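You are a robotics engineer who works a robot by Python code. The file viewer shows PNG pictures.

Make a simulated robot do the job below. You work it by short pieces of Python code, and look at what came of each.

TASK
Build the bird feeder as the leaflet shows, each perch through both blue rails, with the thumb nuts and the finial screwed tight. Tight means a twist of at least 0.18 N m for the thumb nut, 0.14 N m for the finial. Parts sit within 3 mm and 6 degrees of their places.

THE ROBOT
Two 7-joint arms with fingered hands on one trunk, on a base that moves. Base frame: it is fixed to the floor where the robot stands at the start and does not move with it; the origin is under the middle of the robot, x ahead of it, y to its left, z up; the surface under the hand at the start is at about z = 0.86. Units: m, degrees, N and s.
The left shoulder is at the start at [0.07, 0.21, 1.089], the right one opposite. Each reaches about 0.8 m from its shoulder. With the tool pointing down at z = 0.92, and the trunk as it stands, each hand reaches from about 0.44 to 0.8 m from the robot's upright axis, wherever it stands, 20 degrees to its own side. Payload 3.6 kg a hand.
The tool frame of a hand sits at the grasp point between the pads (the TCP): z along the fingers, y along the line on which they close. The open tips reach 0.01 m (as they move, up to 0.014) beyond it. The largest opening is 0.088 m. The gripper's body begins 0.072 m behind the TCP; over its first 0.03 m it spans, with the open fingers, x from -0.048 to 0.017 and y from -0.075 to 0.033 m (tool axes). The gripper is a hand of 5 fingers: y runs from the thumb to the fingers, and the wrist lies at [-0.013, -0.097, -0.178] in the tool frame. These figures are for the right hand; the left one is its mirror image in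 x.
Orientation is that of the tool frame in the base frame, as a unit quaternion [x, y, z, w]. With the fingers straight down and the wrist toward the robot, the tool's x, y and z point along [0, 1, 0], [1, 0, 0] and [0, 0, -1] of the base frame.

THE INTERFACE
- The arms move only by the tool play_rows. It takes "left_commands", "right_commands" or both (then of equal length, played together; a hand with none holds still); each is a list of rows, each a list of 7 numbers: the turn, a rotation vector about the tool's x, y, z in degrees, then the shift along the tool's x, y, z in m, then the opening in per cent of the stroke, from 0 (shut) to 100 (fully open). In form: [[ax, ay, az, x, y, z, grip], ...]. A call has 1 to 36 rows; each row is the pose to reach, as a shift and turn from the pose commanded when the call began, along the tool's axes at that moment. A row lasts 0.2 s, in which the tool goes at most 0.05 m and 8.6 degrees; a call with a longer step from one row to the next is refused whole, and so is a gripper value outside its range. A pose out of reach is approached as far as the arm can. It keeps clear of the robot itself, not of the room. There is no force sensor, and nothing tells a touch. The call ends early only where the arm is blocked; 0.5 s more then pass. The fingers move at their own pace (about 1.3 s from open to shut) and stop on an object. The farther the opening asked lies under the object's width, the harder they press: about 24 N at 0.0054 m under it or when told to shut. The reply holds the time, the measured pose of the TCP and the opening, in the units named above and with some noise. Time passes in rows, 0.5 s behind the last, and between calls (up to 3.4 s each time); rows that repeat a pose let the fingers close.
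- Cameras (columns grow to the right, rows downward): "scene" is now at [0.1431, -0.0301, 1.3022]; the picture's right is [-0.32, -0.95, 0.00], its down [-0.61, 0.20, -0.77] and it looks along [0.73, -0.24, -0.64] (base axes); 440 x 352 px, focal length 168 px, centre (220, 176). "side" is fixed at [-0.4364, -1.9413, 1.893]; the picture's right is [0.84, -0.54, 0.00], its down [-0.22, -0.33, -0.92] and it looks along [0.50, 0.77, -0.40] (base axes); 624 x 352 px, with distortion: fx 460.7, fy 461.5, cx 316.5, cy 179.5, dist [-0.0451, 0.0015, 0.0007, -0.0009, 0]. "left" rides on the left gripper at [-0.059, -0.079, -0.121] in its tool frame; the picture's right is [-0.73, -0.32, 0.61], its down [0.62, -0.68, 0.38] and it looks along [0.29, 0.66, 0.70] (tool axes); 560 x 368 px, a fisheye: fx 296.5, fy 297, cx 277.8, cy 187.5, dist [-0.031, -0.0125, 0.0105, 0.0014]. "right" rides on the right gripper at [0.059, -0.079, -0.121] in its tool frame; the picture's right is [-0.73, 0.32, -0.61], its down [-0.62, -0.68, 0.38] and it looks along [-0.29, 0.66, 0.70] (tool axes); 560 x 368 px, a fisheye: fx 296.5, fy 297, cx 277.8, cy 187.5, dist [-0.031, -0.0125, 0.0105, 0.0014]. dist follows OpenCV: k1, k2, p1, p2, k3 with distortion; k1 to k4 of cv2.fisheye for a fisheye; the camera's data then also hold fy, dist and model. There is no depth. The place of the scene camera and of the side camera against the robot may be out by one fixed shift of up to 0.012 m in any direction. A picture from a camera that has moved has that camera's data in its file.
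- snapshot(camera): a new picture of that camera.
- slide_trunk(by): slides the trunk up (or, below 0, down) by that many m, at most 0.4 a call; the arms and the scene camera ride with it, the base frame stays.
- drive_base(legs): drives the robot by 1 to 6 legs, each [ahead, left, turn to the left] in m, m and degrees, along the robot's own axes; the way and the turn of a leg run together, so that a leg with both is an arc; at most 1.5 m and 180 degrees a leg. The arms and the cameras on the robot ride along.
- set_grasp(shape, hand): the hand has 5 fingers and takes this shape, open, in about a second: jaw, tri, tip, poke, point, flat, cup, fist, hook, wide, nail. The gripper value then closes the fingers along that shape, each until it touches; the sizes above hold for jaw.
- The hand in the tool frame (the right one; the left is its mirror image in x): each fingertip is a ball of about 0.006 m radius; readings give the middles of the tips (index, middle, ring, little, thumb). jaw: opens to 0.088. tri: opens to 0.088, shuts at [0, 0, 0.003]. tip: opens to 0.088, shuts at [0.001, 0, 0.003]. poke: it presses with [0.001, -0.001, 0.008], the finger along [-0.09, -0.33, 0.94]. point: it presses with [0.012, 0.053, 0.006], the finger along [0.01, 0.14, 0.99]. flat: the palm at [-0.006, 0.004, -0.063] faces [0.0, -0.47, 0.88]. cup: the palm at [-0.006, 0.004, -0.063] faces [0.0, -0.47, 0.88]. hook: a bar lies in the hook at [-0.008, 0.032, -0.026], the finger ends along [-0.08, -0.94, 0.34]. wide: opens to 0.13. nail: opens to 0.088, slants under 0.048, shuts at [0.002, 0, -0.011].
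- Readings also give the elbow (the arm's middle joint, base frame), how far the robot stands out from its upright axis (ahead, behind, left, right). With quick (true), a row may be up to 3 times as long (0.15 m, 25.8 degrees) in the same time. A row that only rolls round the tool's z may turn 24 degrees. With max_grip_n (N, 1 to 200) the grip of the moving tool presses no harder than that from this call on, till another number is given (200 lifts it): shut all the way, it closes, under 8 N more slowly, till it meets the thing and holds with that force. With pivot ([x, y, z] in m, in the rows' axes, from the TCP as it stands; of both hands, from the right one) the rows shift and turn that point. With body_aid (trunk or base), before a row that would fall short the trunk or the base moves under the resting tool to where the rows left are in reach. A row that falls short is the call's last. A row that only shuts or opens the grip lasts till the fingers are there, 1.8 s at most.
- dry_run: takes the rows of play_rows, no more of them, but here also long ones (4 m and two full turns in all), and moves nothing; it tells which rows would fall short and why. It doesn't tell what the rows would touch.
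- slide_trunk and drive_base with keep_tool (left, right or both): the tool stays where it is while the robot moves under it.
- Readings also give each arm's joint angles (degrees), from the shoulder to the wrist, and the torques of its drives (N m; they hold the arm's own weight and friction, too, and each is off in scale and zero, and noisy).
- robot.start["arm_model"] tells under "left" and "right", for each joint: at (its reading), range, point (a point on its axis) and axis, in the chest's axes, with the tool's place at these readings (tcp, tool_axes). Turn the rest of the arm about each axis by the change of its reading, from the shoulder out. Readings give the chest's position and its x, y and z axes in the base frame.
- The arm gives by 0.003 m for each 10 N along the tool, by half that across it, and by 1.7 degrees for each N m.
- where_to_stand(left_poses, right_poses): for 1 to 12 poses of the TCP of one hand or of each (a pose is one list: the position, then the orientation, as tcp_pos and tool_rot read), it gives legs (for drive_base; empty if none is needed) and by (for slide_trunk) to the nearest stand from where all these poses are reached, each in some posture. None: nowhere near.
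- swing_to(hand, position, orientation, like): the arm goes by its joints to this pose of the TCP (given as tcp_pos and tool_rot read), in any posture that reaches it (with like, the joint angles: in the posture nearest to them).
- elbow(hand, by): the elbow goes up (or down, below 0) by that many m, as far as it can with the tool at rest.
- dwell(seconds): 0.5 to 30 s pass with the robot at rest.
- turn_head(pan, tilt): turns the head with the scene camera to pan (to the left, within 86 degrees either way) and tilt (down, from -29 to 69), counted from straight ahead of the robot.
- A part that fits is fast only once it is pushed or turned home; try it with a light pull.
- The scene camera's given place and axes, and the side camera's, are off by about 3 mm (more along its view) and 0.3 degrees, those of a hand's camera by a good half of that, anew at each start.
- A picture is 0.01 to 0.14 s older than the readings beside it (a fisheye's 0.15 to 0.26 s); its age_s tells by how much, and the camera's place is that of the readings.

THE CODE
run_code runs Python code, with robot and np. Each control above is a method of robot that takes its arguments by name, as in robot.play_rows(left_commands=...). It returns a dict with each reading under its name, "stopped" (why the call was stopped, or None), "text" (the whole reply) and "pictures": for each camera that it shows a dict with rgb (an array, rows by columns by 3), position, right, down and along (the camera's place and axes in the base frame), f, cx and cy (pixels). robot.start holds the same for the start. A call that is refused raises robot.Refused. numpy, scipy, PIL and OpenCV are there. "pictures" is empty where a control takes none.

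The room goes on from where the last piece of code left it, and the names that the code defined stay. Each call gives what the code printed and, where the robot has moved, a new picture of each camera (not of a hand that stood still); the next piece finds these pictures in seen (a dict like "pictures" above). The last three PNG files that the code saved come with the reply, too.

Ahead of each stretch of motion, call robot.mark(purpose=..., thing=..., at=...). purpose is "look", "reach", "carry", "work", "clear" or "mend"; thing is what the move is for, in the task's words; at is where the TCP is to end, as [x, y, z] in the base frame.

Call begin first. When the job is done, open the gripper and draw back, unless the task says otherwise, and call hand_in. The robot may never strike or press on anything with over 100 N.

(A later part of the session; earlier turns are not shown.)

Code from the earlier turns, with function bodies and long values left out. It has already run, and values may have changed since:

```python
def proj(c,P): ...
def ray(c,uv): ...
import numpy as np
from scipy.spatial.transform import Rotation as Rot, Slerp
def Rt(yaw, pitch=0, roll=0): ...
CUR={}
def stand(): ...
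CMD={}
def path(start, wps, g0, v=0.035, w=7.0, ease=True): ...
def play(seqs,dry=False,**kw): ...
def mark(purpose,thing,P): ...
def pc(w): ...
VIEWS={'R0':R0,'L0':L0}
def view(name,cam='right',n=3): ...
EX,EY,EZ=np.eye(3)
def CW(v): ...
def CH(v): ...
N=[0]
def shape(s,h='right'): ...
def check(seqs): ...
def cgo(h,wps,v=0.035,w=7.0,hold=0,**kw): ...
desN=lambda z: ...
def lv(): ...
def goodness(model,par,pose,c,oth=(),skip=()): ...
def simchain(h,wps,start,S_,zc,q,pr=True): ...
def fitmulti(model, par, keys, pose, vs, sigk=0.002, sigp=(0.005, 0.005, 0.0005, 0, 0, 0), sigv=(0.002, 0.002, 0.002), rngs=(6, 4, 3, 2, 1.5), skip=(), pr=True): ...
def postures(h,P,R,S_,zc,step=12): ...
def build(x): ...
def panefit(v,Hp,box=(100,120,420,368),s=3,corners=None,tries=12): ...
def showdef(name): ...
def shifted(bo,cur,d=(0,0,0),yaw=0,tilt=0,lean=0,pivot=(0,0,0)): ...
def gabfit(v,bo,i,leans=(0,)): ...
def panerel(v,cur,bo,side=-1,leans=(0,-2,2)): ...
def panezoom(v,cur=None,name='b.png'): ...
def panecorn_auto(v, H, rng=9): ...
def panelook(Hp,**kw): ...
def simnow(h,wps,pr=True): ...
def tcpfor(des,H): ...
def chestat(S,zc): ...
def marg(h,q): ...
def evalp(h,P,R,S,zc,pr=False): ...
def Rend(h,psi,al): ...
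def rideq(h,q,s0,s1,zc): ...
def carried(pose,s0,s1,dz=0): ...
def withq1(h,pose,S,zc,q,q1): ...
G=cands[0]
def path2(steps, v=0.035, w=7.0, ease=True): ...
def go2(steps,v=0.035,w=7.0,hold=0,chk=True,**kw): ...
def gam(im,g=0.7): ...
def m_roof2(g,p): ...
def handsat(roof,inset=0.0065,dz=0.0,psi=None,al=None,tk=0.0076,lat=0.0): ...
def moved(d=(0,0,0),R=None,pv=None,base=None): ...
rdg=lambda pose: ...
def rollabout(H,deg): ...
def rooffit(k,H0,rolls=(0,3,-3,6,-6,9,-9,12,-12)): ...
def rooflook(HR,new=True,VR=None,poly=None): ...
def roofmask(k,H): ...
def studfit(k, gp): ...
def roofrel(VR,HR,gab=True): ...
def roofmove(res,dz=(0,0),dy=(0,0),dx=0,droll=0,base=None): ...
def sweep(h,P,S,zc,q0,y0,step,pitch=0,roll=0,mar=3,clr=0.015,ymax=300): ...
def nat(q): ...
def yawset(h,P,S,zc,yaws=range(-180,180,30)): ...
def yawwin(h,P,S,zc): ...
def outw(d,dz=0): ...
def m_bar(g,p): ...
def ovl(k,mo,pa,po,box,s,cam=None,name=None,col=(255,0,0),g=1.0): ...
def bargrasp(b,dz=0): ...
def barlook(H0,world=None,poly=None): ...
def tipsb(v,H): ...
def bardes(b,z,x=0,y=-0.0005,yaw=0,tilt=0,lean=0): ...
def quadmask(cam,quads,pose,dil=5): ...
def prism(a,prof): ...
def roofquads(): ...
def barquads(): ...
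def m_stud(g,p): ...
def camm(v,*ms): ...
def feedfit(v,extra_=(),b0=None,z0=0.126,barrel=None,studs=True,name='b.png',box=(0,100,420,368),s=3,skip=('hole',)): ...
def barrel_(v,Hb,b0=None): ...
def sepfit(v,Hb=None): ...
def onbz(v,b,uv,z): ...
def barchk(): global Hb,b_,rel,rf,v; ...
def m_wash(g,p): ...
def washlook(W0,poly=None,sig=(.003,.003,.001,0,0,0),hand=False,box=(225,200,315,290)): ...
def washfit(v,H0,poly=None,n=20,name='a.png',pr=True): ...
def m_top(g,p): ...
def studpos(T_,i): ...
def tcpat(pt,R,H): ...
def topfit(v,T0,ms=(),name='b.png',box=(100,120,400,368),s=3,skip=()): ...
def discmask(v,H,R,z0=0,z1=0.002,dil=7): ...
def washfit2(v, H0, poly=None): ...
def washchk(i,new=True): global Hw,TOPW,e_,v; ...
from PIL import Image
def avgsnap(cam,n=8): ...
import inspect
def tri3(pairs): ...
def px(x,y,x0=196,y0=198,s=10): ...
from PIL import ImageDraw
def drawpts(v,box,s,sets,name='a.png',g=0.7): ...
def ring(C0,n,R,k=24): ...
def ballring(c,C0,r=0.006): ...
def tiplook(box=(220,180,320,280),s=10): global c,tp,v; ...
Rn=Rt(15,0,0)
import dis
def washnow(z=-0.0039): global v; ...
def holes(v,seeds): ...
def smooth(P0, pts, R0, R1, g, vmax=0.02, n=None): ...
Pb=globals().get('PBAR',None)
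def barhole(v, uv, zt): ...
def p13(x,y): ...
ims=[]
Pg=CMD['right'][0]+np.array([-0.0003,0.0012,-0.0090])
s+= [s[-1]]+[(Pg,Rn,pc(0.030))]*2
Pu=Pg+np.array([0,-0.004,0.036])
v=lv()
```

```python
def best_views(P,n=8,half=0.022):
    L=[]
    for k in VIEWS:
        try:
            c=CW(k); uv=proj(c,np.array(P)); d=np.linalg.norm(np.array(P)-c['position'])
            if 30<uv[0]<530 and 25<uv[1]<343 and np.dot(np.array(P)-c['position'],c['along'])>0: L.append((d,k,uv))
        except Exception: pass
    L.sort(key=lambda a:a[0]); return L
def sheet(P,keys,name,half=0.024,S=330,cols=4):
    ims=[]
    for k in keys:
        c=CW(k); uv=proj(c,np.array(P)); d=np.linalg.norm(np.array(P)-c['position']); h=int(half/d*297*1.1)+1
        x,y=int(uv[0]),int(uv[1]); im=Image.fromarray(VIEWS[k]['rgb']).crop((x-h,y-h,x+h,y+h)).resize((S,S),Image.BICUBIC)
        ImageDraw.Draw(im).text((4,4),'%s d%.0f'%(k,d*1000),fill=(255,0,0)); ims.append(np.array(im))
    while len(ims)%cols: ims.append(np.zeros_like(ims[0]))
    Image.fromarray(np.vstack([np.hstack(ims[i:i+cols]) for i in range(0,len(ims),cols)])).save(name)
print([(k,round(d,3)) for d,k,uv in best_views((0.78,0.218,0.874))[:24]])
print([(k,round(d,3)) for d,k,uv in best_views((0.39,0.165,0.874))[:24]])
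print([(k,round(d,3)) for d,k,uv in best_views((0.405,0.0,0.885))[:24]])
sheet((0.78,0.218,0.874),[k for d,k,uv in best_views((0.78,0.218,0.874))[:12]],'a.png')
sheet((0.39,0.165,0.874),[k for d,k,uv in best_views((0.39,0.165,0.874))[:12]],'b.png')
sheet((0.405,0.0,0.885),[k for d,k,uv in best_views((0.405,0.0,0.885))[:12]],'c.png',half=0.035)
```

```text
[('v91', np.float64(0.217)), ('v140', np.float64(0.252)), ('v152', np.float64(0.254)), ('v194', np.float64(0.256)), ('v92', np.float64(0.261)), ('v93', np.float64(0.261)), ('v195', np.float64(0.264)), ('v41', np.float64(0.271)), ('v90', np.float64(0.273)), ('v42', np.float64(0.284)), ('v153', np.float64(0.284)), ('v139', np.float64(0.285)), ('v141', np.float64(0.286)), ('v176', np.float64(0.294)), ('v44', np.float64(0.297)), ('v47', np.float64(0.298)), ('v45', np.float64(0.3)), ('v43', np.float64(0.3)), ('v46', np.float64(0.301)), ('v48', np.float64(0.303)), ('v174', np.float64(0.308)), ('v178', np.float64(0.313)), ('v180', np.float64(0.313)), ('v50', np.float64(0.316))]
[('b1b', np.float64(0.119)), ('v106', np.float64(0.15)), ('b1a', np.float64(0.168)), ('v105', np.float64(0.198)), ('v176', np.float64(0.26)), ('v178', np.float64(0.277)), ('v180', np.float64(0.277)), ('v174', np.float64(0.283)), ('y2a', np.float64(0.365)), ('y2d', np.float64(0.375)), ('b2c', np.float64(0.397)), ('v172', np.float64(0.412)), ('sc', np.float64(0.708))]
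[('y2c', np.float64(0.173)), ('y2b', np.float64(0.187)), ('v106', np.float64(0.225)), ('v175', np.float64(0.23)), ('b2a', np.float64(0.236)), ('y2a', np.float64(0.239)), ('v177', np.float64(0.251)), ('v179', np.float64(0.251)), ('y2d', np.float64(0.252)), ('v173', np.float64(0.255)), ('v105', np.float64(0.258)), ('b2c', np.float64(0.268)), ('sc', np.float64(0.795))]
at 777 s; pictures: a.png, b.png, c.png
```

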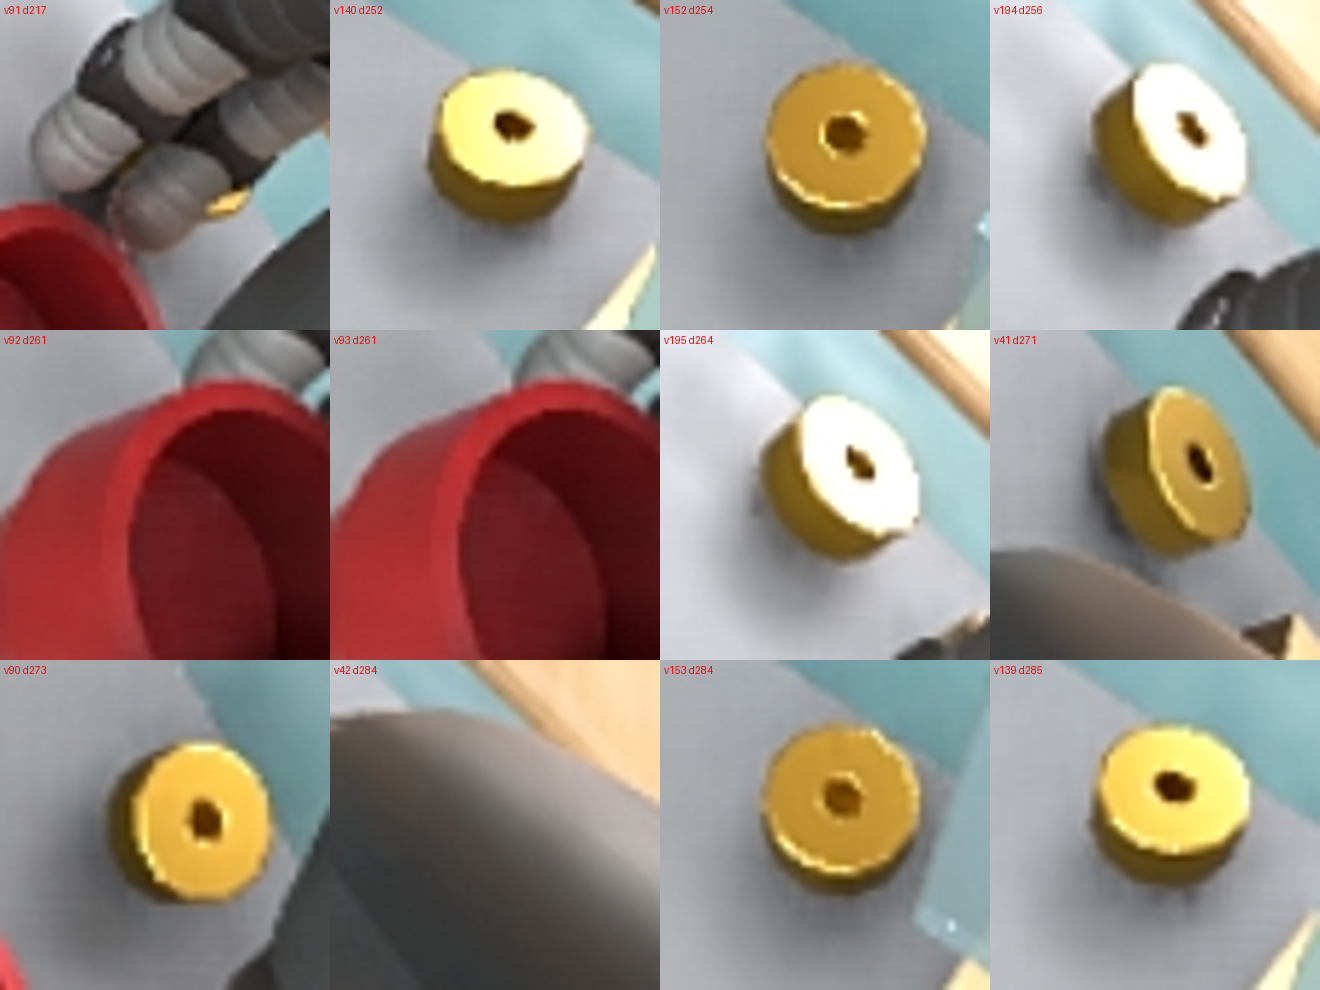

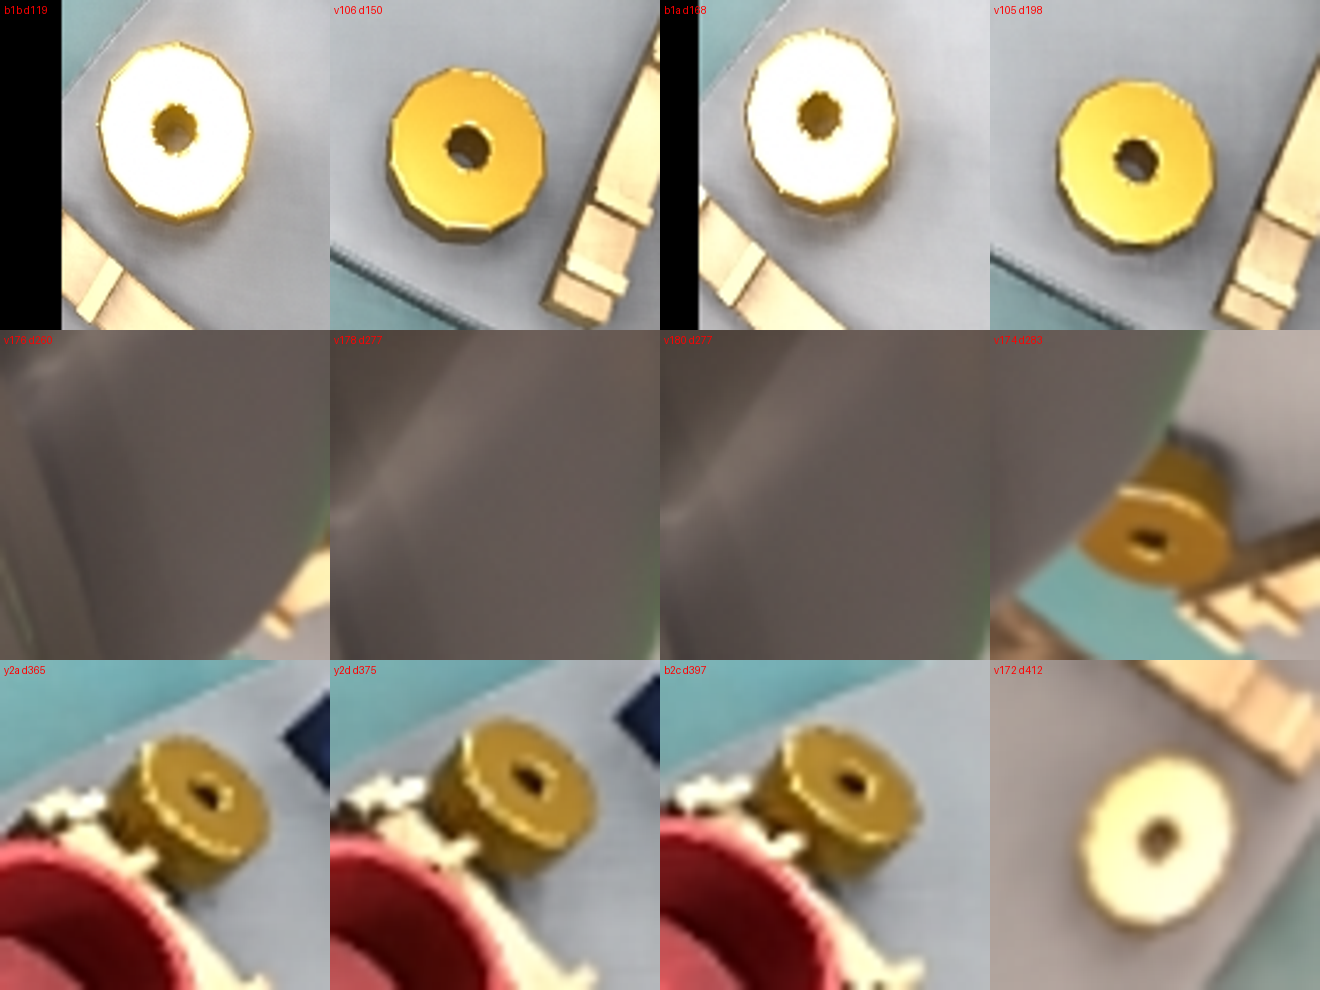

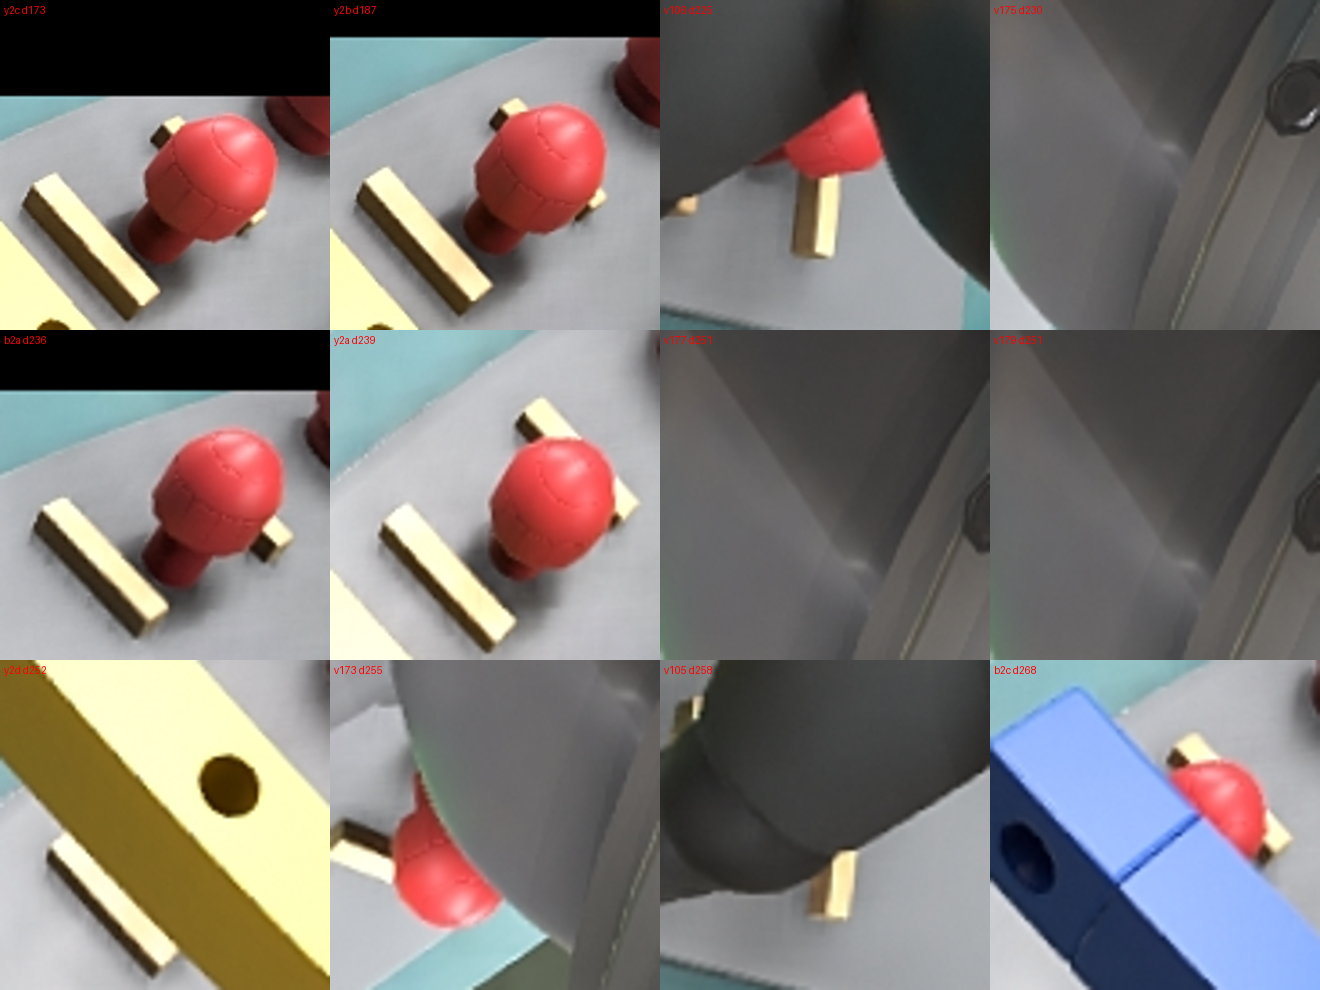

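```python
for k in ['m_cup','fitmulti','m_stud']: showdef(k)
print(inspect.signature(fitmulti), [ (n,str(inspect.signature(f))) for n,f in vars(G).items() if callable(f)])
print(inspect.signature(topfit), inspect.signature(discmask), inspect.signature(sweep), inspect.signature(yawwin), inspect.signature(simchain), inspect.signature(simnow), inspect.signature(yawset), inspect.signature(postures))
print([ (i.opname[:6],i.argval) for i in dis.get_instructions(G.add) if i.opname.startswith(('LOAD','STORE'))])
print([ (i.opname[:6],i.argval) for i in dis.get_instructions(G.sil) if i.opname.startswith(('LOAD','STORE'))])
```

```text
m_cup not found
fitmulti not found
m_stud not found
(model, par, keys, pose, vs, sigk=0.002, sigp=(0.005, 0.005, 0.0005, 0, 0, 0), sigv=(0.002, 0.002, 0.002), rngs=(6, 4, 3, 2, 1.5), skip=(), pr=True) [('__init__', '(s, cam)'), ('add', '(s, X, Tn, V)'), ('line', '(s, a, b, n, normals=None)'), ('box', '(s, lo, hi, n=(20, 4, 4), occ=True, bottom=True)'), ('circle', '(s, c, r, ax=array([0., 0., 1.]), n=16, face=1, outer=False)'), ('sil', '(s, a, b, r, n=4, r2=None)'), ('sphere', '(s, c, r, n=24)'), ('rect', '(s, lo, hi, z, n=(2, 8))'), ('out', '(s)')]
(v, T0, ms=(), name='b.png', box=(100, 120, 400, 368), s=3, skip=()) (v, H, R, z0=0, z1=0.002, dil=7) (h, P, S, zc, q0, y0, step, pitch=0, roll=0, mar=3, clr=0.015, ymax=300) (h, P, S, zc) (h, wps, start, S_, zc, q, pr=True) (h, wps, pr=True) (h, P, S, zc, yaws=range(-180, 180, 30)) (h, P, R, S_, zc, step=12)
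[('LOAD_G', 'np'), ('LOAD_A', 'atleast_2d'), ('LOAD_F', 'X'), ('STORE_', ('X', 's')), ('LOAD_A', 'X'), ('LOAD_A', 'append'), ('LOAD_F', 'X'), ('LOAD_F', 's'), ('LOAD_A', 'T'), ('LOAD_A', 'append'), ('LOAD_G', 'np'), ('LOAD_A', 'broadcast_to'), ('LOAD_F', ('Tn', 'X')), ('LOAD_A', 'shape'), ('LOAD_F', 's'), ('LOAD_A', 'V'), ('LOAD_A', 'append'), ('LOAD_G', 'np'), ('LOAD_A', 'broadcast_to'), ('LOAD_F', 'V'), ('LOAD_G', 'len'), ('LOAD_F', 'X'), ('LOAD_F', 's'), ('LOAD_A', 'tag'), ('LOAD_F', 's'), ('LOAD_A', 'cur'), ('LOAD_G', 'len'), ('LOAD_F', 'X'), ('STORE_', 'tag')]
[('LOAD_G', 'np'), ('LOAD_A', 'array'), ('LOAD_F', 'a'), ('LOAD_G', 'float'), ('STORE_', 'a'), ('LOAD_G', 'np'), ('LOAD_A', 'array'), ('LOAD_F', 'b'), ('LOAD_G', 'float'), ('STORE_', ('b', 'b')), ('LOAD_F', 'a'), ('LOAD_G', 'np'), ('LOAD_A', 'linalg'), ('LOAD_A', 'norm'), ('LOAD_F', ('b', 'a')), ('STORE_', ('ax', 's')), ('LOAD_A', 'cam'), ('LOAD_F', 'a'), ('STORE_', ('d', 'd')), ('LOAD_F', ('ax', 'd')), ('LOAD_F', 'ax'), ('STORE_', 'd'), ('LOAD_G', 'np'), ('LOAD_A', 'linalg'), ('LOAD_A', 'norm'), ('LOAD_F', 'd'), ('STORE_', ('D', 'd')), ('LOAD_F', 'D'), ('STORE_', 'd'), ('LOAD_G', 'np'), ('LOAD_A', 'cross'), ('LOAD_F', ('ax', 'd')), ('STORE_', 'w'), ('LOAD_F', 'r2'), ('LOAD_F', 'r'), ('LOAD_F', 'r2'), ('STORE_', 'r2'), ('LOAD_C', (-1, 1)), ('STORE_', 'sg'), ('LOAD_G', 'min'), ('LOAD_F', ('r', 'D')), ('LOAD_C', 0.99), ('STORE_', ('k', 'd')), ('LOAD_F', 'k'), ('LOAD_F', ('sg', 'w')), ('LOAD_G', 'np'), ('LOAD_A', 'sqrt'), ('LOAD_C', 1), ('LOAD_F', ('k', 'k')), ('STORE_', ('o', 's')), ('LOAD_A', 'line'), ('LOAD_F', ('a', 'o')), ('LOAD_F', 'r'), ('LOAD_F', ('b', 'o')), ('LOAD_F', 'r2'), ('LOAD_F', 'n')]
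at 777 s; pictures: none, as the robot has not moved
```

```python
def m_nut(g,p):
    R,h=p['R'],p['h']; a=np.arange(12)*np.pi/6          # face normals
    nx=np.c_[np.cos(a),np.sin(a),np.zeros(12)]; tx=np.c_[-np.sin(a),np.cos(a),np.zeros(12)]
    ap=R*np.cos(np.pi/12); hl=R*np.sin(np.pi/12)
    vis=np.array([(g.cam-nx[i]*ap)@nx[i]>0 for i in range(12)])
    g.cur='top'
    for f in (-0.5,0,0.5): g.add(nx*ap+tx*hl*f+EZ*h,tx,True)
    g.cur='in'; g.circle((0,0,h),p['r'],n=14)
    g.cur='bot'
    for f in (-0.5,0,0.5): g.add(nx*ap+tx*hl*f,tx,vis)
    g.cur='sil'; sv=vis!=np.roll(vis,-1)
    for f in (0.2,0.4,0.6,0.8): g.add(nx*ap+tx*hl+EZ*h*f,EZ,sv)
PN={'R':0.0135,'h':0.012,'r':0.0035}
def Rz_(d): return Rot.from_euler('z',d,degrees=True).as_matrix()
def unp(H): return H if isinstance(H[0],np.ndarray) and H[0].shape==(3,) else H[0]
def good(m,p,H,c,**k):
    g=goodness(m,p,H,c,**k); return g[0] if isinstance(g,tuple) else g
for k in ['v140','v152','v194','v195','v90','v153','v139','b1b','v106','b1a','v105']:
    VIEWS[k]['mask_old']=VIEWS[k].get('mask')
print([ (k, None if VIEWS[k].get('mask') is None else VIEWS[k]['mask'].shape) for k in ['v140','b1b','v106']])
res=fitmulti(m_nut,PN,['R','h','r'],(np.array([0.78,0.218,0.868]),np.eye(3)),['v140','v152','v194','v195','v90','v153','v139'],sigp=(0.005,0.005,0.0005,0,0,0.2))
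print(res)
```

```text
0, 0],
        [0, 1, 1],
        [0, 0, 0]],

       [[1, 0, 1],
        [0, 0, 0],
        [0, 0, 0],
        ...,
        [0, 0, 0],
        [1, 1, 0],
        [0, 0, 0]]], shape=(368, 560, 3), dtype=uint8), 'tcp': (array([0.65251781, 0.20573702, 0.9145    ]), array([[-0.01027024,  0.99991076, -0.00854322],
       [ 0.99990459,  0.01019049, -0.00932595],
       [-0.00923806, -0.00863819, -0.99992002]])), 'tips': array([[ 0.0072,  0.0139,  0.0037],
       [-0.0079,  0.0141,  0.0037],
       [-0.0209, -0.0039, -0.0545],
       [-0.0312, -0.0051, -0.0596],
       [ 0.0001, -0.0167,  0.0019]]), 'hand': 'right', 'mask': array([[1, 1, 1, ..., 1, 1, 1],
       [1, 1, 1, ..., 1, 1, 1],
       [1, 1, 1, ..., 1, 1, 1],
       ...,
       [1, 1, 1, ..., 1, 1, 1],
       [1, 1, 1, ..., 1, 1, 1],
       [1, 1, 1, ..., 1, 1, 1]], shape=(368, 560), dtype=uint8), 'mask_old': array([[1, 1, 1, ..., 1, 1, 1],
       [1, 1, 1, ..., 1, 1, 1],
       [1, 1, 1, ..., 1, 1, 1],
       ...,
       [1, 1, 1, ..., 1, 1, 1],
       [1, 1, 1, ..., 1, 1, 1],
       [1, 1, 1, ..., 1, 1, 1]], shape=(368, 560), dtype=uint8)}, []), (<function m_nut at 0x7ff899473100>, {'R': np.float64(0.013142471715932897), 'h': np.float64(0.009860173905008358), 'r': np.float64(0.00308794065581525)}, (array([0.78481504, 0.21612273, 0.86735255]), array([[ 0.99816917,  0.06048389,  0.        ],
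       [-0.06048389,  0.99816917,  0.        ],
       [ 0.        ,  0.        ,  1.        ]])), {'position': array([0.6434807 , 0.27079801, 1.10426708]), 'right': array([ 0.66449038, -0.49692921,  0.55813436]), 'down': array([-0.40925588, -0.86696659, -0.284392  ]), 'along': array([ 0.62523161, -0.03938815, -0.77944448]), 'f': 296.5, 'cx': 277.8, 'cy': 187.5, 'fy': 297.0, 'dist': array([-0.031 , -0.0125,  0.0105,  0.0014]), 'model': 'fisheye', 'age_s': 0.232, 'rgb': array([[[0, 0, 0],
        [0, 0, 0],
        [1, 1, 0],
        ...,
        [1, 1, 1],
        [0, 0, 0],
        [0, 0, 0]],

       [[0, 1, 0],
        [0, 0, 0],
        [0, 1, 0],
        ...,
        [0, 1, 0],
        [1, 0, 0],
        [1, 0, 0]],

       [[0, 1, 0],
        [0, 0, 0],
        [0, 0, 0],
        ...,
        [0, 0, 0],
        [0, 0, 0],
        [0, 0, 0]],

       ...,

       [[0, 0, 0],
        [0, 0, 0],
        [0, 0, 0],
        ...,
        [0, 0, 0],
        [0, 0, 0],
        [0, 0, 0]],

       [[0, 0, 0],
        [0, 0, 0],
        [0, 0, 1],
        ...,
        [0, 0, 0],
        [0, 0, 0],
        [0, 0, 0]],

       [[0, 0, 0],
        [0, 0, 1],
        [0, 0, 0],
        ...,
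        [0, 0, 0],
        [0, 1, 0],
        [0, 1, 0]]], shape=(368, 560, 3), dtype=uint8), 'tcp': (array([0.7225064 , 0.23940372, 0.9757    ]), array([[-0.410961  ,  0.90336334, -0.12266102],
       [ 0.9116513 ,  0.40696945, -0.05716441],
       [-0.00172095, -0.13531642, -0.99080094]])), 'tips': array([[ 0.0071,  0.0482,  0.0033],
       [-0.0077,  0.0503,  0.0028],
       [-0.0211, -0.0055, -0.047 ],
       [-0.0306, -0.0068, -0.0518],
       [-0.0002, -0.0502,  0.0006]]), 'hand': 'right', 'mask': array([[1, 1, 1, ..., 1, 1, 1],
       [1, 1, 1, ..., 1, 1, 1],
       [1, 1, 1, ..., 1, 1, 1],
       ...,
       [1, 1, 1, ..., 1, 1, 1],
       [1, 1, 1, ..., 1, 1, 1],
       [1, 1, 1, ..., 1, 1, 1]], shape=(368, 560), dtype=uint8), 'mask_old': array([[1, 1, 1, ..., 1, 1, 1],
       [1, 1, 1, ..., 1, 1, 1],
       [1, 1, 1, ..., 1, 1, 1],
       ...,
       [1, 1, 1, ..., 1, 1, 1],
       [1, 1, 1, ..., 1, 1, 1],
       [1, 1, 1, ..., 1, 1, 1]], shape=(368, 560), dtype=uint8)}, []), (<function m_nut at 0x7ff899473100>, {'R': np.float64(0.013142471715932897), 'h': np.float64(0.009860173905008358), 'r': np.float64(0.00308794065581525)}, (array([0.78375926, 0.21911049, 0.86923914]), array([[ 0.99816917,  0.06048389,  0.        ],
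       [-0.06048389,  0.99816917,  0.        ],
       [ 0.        ,  0.        ,  1.        ]])), {'position': array([0.67294843, 0.1621413 , 1.13160029]), 'right': array([ 0.33083805, -0.83412267,  0.44134525]), 'down': array([-0.67823014, -0.53536896, -0.50337248]), 'along': array([ 0.65617549, -0.13288463, -0.74281587]), 'f': 296.5, 'cx': 277.8, 'cy': 187.5, 'fy': 297.0, 'dist': array([-0.031 , -0.0125,  0.0105,  0.0014]), 'model': 'fisheye', 'age_s': 0.226, 'rgb': array([[[1, 1, 0],
        [1, 0, 0],
        [1, 0, 0],
        ...,
        [0, 0, 0],
        [0, 0, 0],
        [0, 1, 0]],

       [[1, 0, 0],
        [0, 0, 0],
        [1, 0, 0],
        ...,
        [1, 0, 0],
        [0, 0, 0],
        [0, 1, 1]],

       [[0, 0, 0],
        [0, 0, 0],
        [0, 0, 0],
        ...,
        [0, 0, 0],
        [1, 1, 1],
        [0, 0, 1]],

       ...,

       [[0, 0, 0],
        [0, 0, 0],
        [1, 1, 1],
        ...,
        [0, 0, 1],
        [0, 0, 0],
        [0, 0, 0]],

       [[1, 0, 0],
        [0, 0, 1],
        [0, 1, 1],
        ...,
        [0, 0, 0],
        [0, 1, 1],
        [0, 1, 1]],

       [[0, 1, 0],
        [0, 0, 1],
        [0, 0, 1],
        ...,
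        [1, 1, 1],
        [0, 0, 0],
        [0, 0, 1]]], shape=(368, 560, 3), dtype=uint8), 'tcp': (array([0.75139835, 0.1295472 , 1.0025    ]), array([[-0.0105411 ,  0.99994217, -0.00213287],
       [ 0.9776524 ,  0.01075396,  0.2099527 ],
       [ 0.20996349,  0.00012792, -0.97770922]])), 'tips': array([[ 0.0052,  0.0059,  0.0028],
       [-0.0083,  0.0045,  0.0036],
       [-0.021 , -0.004 , -0.0552],
       [-0.031 , -0.005 , -0.0594],
       [-0.0014, -0.0051,  0.002 ]]), 'hand': 'right', 'mask': array([[1, 1, 1, ..., 1, 1, 1],
       [1, 1, 1, ..., 1, 1, 1],
       [1, 1, 1, ..., 1, 1, 1],
       ...,
       [1, 1, 1, ..., 1, 1, 1],
       [1, 1, 1, ..., 1, 1, 1],
       [1, 1, 1, ..., 1, 1, 1]], shape=(368, 560), dtype=uint8), 'mask_old': array([[1, 1, 1, ..., 1, 1, 1],
       [1, 1, 1, ..., 1, 1, 1],
       [1, 1, 1, ..., 1, 1, 1],
       ...,
       [1, 1, 1, ..., 1, 1, 1],
       [1, 1, 1, ..., 1, 1, 1],
       [1, 1, 1, ..., 1, 1, 1]], shape=(368, 560), dtype=uint8)}, []), (<function m_nut at 0x7ff899473100>, {'R': np.float64(0.013142471715932897), 'h': np.float64(0.009860173905008358), 'r': np.float64(0.00308794065581525)}, (array([0.78643538, 0.21995775, 0.86805459]), array([[ 0.99816917,  0.06048389,  0.        ],
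       [-0.06048389,  0.99816917,  0.        ],
       [ 0.        ,  0.        ,  1.        ]])), {'position': array([0.61803672, 0.15130884, 1.09860151]), 'right': array([ 0.33628332, -0.83336282,  0.43865699]), 'down': array([-0.67697733, -0.53774884, -0.50252142]), 'along': array([ 0.6546553 , -0.12797436, -0.74501617]), 'f': 296.5, 'cx': 277.8, 'cy': 187.5, 'fy': 297.0, 'dist': array([-0.031 , -0.0125,  0.0105,  0.0014]), 'model': 'fisheye', 'age_s': 0.224, 'rgb': array([[[1, 0, 1],
        [1, 1, 1],
        [1, 1, 1],
        ...,
        [1, 1, 0],
        [0, 0, 0],
        [0, 0, 0]],

       [[1, 0, 0],
        [1, 1, 1],
        [1, 1, 0],
        ...,
        [0, 0, 0],
        [0, 0, 0],
        [0, 0, 0]],

       [[0, 0, 0],
        [1, 0, 0],
        [1, 1, 1],
        ...,
        [0, 0, 0],
        [0, 1, 0],
        [0, 0, 0]],

       ...,

       [[1, 0, 1],
        [0, 0, 0],
        [0, 1, 0],
        ...,
        [0, 0, 0],
        [0, 0, 0],
        [0, 1, 0]],

       [[0, 0, 1],
        [0, 0, 0],
        [0, 1, 0],
        ...,
        [0, 0, 0],
        [1, 0, 1],
        [0, 0, 0]],

       [[0, 1, 1],
        [0, 1, 1],
        [1, 1, 1],
        ...,
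        [0, 0, 1],
        [0, 1, 1],
        [0, 0, 1]]], shape=(368, 560, 3), dtype=uint8), 'tcp': (array([0.69562399, 0.11954916, 0.9691    ]), array([[-0.01298359,  0.99990676, -0.00423139],
       [ 0.97742616,  0.01358391,  0.21084018],
       [ 0.210878  , -0.00139841, -0.97751139]])), 'tips': array([[ 0.0075,  0.0172,  0.0029],
       [-0.0073,  0.0164,  0.0032],
       [-0.021 , -0.0059, -0.0467],
       [-0.0308, -0.0071, -0.0508],
       [-0.0002, -0.0178,  0.0032]]), 'hand': 'right', 'mask_old': None}, [])])
at 777 s; pictures: none, as the robot has not moved
```

```python
print([type(x) for x in res])
items=res[-1]; PN=dict(items[0][1]); print({k:round(float(v_)*1000,2) for k,v_ in PN.items()})
ks=['v140','v152','v194','v195','v90','v153','v139']; ims=[]
for k,it in zip(ks,items):
    po=it[2]; c=CW(k); uv=proj(c,po[0]+np.array([0,0,0.005])); x,y=int(uv[0]),int(uv[1])
    ovl(k,m_nut,PN,po,(x-24,y-24,x+24,y+24),7,name='a.png',g=0.8); ims.append(np.array(Image.open('a.png').convert('RGB')))
    print(k,np.round(po[0],4),round(good(m_nut,PN,po,c),2))
ims.append(np.zeros_like(ims[0]))
Image.fromarray(np.vstack([np.hstack(ims[:4]),np.hstack(ims[4:])])).save('a.png')
```

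```text
[<class 'dict'>, <class 'tuple'>, <class 'list'>]
{'R': 13.14, 'h': 9.86, 'r': 3.09}
v140 [0.7861 0.2208 0.8683] 0.93
v152 [0.7843 0.2184 0.8696] 1.0
v194 [0.7863 0.2187 0.8695] 0.99
v195 [0.7859 0.2184 0.8694] 1.0
v90 [0.7848 0.2161 0.8674] 0.97
v153 [0.7838 0.2191 0.8692] 0.99
v139 [0.7864 0.22   0.8681] 0.99
at 777 s; pictures: a.png
```

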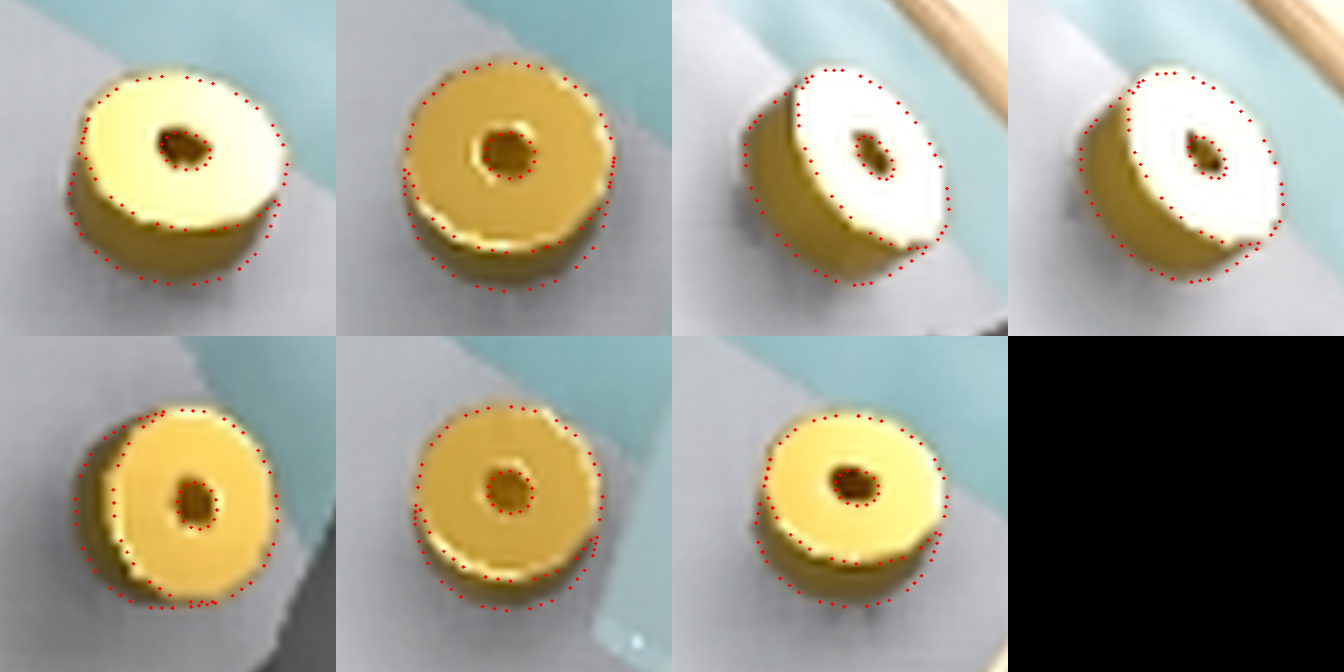

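```python
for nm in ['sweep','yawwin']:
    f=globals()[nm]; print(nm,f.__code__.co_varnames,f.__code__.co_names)
print(stand(), CUR['chest_pos'] if 'chest_pos' in CUR else [k for k in CUR])
q_now=np.array(CUR['right_joints']) if 'right_joints' in CUR else None; print(q_now)
for nm,P in [('right',(0.728,0.551,1.024)),('centre',(0.729,0.626,1.04)),('left',(0.730,0.701,1.024))]:
    print(nm); 
    simnow('right',[((P[0],P[1],P[2]+0.03),Rt(15,0,0),50)]+[(P,Rt(y,0,0),50) for y in (45,75,90,105,120,60,0,-30,-45,-60,-75)])
```

```text
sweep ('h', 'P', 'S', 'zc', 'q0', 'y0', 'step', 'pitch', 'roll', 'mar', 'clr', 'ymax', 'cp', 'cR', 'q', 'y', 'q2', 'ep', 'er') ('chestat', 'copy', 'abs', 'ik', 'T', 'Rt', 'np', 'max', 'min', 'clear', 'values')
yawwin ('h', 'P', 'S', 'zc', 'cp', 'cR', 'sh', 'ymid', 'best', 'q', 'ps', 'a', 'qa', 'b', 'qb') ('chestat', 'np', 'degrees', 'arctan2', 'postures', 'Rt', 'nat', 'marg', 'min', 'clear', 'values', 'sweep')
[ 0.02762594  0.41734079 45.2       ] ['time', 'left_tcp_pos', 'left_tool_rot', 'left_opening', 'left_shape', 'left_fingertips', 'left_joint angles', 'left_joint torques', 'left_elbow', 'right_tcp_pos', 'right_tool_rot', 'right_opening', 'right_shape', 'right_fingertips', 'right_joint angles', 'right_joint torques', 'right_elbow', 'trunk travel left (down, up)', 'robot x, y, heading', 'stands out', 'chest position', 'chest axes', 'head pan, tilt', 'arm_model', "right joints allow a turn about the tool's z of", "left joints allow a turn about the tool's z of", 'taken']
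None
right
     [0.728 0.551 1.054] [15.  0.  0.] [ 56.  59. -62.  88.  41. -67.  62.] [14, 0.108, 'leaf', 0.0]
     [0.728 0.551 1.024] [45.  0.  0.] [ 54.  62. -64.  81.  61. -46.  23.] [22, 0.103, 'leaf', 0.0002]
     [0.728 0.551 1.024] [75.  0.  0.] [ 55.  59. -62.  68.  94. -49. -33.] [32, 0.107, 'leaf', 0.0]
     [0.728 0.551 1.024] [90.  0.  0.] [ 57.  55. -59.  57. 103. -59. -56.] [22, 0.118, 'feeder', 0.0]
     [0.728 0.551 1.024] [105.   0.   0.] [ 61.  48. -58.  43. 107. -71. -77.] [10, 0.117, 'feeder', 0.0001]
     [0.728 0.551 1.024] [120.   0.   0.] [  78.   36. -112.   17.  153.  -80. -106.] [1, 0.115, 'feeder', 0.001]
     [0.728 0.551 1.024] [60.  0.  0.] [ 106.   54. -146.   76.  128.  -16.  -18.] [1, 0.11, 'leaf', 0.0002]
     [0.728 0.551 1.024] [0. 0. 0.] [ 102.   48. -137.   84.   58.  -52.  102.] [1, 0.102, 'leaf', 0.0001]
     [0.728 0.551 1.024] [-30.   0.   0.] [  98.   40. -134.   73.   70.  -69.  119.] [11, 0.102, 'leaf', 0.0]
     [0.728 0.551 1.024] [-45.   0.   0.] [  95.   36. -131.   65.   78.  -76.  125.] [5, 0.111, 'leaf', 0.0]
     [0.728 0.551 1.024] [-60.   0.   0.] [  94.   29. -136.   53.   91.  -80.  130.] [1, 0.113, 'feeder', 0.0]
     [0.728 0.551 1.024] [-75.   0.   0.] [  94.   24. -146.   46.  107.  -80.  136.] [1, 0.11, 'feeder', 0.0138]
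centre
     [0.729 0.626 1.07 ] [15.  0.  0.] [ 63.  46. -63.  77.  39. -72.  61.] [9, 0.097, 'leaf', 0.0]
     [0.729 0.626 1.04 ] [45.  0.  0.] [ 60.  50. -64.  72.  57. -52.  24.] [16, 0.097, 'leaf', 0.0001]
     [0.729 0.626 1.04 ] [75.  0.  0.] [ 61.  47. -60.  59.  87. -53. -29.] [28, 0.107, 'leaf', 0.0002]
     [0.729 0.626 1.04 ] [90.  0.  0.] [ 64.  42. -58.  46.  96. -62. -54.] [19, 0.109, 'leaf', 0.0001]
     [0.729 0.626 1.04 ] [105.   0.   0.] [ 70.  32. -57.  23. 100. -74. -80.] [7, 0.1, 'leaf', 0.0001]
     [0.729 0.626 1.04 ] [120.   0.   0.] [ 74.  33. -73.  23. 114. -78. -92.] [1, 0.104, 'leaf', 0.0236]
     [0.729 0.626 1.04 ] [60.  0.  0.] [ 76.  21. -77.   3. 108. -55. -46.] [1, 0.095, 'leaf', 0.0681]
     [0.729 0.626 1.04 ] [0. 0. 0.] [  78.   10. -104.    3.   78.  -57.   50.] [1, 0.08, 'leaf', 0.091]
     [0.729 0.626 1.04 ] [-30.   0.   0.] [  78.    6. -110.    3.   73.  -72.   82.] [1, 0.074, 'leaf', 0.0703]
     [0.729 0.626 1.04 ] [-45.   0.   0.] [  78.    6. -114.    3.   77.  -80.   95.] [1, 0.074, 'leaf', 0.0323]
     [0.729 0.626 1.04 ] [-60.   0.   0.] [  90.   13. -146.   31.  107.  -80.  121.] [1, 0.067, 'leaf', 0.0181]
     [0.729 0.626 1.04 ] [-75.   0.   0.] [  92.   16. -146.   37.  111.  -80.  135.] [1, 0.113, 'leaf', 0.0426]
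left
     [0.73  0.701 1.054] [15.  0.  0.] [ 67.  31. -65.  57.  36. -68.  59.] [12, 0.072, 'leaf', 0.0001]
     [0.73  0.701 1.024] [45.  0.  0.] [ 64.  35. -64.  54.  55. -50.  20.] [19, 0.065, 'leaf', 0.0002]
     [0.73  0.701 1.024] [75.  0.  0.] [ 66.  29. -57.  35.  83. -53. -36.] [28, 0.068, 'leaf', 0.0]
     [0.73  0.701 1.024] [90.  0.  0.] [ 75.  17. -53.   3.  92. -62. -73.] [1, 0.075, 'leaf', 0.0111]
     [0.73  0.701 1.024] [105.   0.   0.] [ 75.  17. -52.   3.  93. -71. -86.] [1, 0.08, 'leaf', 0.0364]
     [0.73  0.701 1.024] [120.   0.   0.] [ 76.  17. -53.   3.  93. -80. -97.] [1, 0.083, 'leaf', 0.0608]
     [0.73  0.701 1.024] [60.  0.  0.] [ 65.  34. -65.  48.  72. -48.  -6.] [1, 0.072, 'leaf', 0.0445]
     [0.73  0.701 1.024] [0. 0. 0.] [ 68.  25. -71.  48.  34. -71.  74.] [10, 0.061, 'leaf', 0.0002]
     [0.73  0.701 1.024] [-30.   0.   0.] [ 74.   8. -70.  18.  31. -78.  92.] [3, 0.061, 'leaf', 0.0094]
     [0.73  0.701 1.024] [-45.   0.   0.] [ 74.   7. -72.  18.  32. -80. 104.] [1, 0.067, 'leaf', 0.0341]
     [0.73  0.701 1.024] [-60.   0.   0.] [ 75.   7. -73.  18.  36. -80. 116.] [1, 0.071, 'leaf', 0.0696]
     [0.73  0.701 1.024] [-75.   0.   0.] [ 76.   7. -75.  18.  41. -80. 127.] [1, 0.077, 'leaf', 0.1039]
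at 777 s; pictures: none, as the robot has not moved
```

```python
print(CUR["right joints allow a turn about the tool's z of"])
NF=np.array([0.7853,0.2188,0.8685])
Rp=Rt(-3,0,0)
Pp=NF+np.array([0,0,0.036])
wps=[((0.735,0.49,1.035),Rt(12,0,0),pc(0.042)),((0.77,0.30,0.97),Rt(3,0,0),pc(0.042)),(Pp,Rp,pc(0.042)),(NF+np.array([0,0,0.010]),Rp,pc(0.042))]
simnow('right',wps)
s=smooth(CMD['right'][0],[(0.737,0.48,1.04),(0.775,0.28,0.975),Pp],CMD['right'][1],Rp,pc(0.042),0.046)
print(len(s),max(np.linalg.norm(a[0]-b[0]) for a,b in zip(s,s[1:])))
s=s+[s[-1]]*3
assert check({'right':s})
mark('reach','thumb nut',NF+np.array([0,0,0.010]))
shape('tri')
r=play({'right':s})
N[0]+=1; v=lv(); view(v,'right',4); print(v,np.round(VIEWS[v]['tips'][[0,1,4]]*1000,1))
drawpts(v,(180,160,340,330),6,[])
```

```text
[20.0, -100.0]
     [0.735 0.49  1.035] [12.  0.  0.] [ 51.  68. -62.  91.  42. -62.  65.] [17, 0.11, 'leaf', 0.0]
     [0.77 0.3  0.97] [3. 0. 0.] [ 36.  84. -67.  82.  48. -36.  68.] [23, 0.122, 'leaf', 0.0]
     [0.785 0.219 0.905] [-3.  0.  0.] [ 30.  78. -71.  62.  54. -22.  66.] [50, 0.123, 'table', 0.0001]
     [0.785 0.219 0.879] [-3.  0.  0.] [ 29.  74. -72.  56.  54. -19.  65.] [54, 0.097, 'table', 0.0001]
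13 0.044543065858572733
right P [0.7857 0.217  0.904 ] ypr [-2.65  0.04  0.11] err mm [ 0.4 -1.8 -0.5] open 0.0423 
   q [31.5, 79.7, -75.3, 63.8, 52.7, -19.9, 69.5] tq [6.52, 11.71, 4.46, -1.7, -0.06, 0.16, 0.07] elbow [0.474 0.15  1.274] clear {}
   stand [ 0.028  0.417 45.2  ] chest z 1.3404 t 781.3
v232 [[  6.7  27.3   4.2]
 [ -8.5  27.5   2.5]
 [  0.5 -27.6   1.7]]
at 781 s; pictures: scene, right, side, a.png
```

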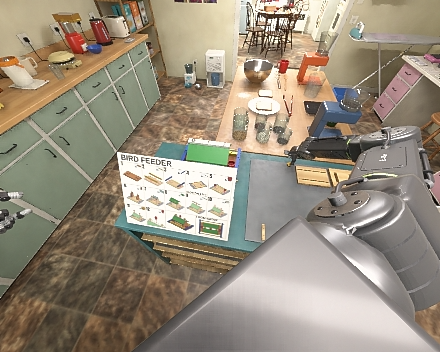

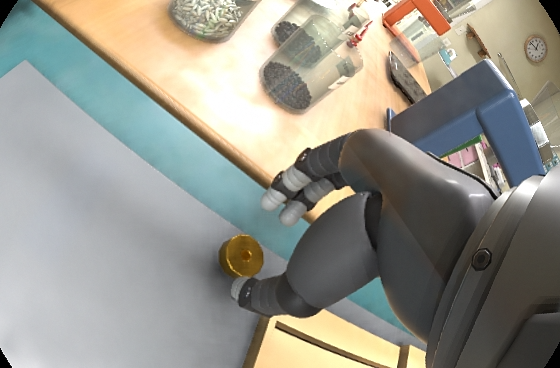

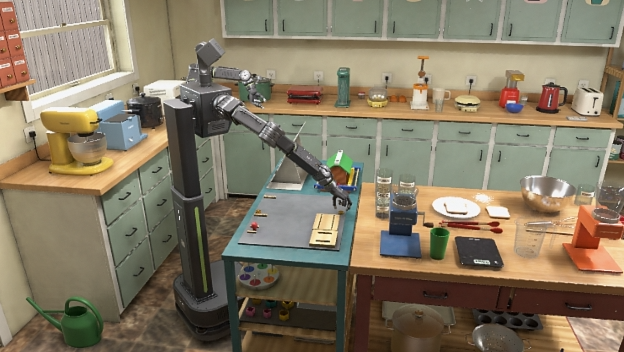

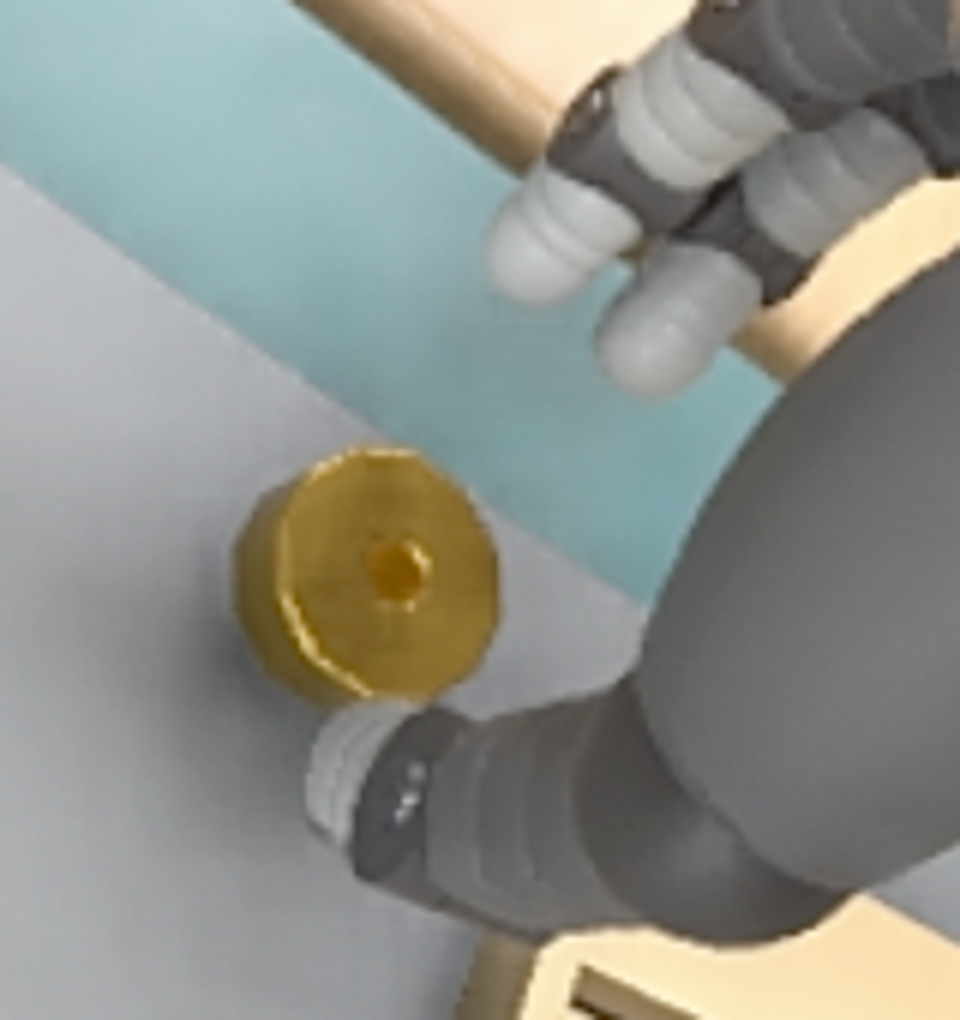

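```python
def elev_views(P,maxd=0.6):
    L=[]
    for d,k,uv in best_views(P):
        c=CW(k); e=np.degrees(np.arcsin((c['position'][2]-P[2])/d))
        if d<maxd:
            x,y=int(uv[0]),int(uv[1]); px_=VIEWS[k]['rgb'][y-2:y+3,x-2:x+3].reshape(-1,3).mean(0)
            if px_[0]>px_[2]+40 and px_[1]>px_[2]+20: L.append((round(e,1),round(d,3),k))
    L.sort(); return L
La=elev_views(NF+np.array([0,0,0.006])); Lb=elev_views(np.array([0.39,0.165,0.874])); print(La[:14]); print(Lb[:12])
sheet(NF+np.array([0,0,0.005]),[k for e,d,k in La[:12]],'a.png')
AS_side=avgsnap('side',6)
Image.fromarray(AS_side['rgb']).crop((245,200,275,240)).resize((750,1000),Image.BICUBIC).save('b.png')
```

```text
[(np.float64(13.2), np.float64(0.481), 'v212'), (np.float64(16.2), np.float64(0.486), 'v211'), (np.float64(21.9), np.float64(0.452), 'v173'), (np.float64(22.9), np.float64(0.424), 'v175'), (np.float64(26.5), np.float64(0.434), 'v177'), (np.float64(26.5), np.float64(0.434), 'v179'), (np.float64(31.8), np.float64(0.397), 'y1f'), (np.float64(33.2), np.float64(0.312), 'v174'), (np.float64(33.3), np.float64(0.275), 'v41'), (np.float64(33.6), np.float64(0.297), 'v176'), (np.float64(37.2), np.float64(0.48), 'v127'), (np.float64(42.3), np.float64(0.598), 'v172'), (np.float64(45.6), np.float64(0.255), 'v140'), (np.float64(51.2), np.float64(0.288), 'v139')]
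[(np.float64(33.7), np.float64(0.397), 'b2c'), (np.float64(34.7), np.float64(0.365), 'y2a'), (np.float64(36.3), np.float64(0.375), 'y2d'), (np.float64(37.2), np.float64(0.283), 'v174'), (np.float64(69.6), np.float64(0.15), 'v106'), (np.float64(73.5), np.float64(0.198), 'v105'), (np.float64(78.1), np.float64(0.412), 'v172')]
at 781 s; pictures: a.png, b.png
```

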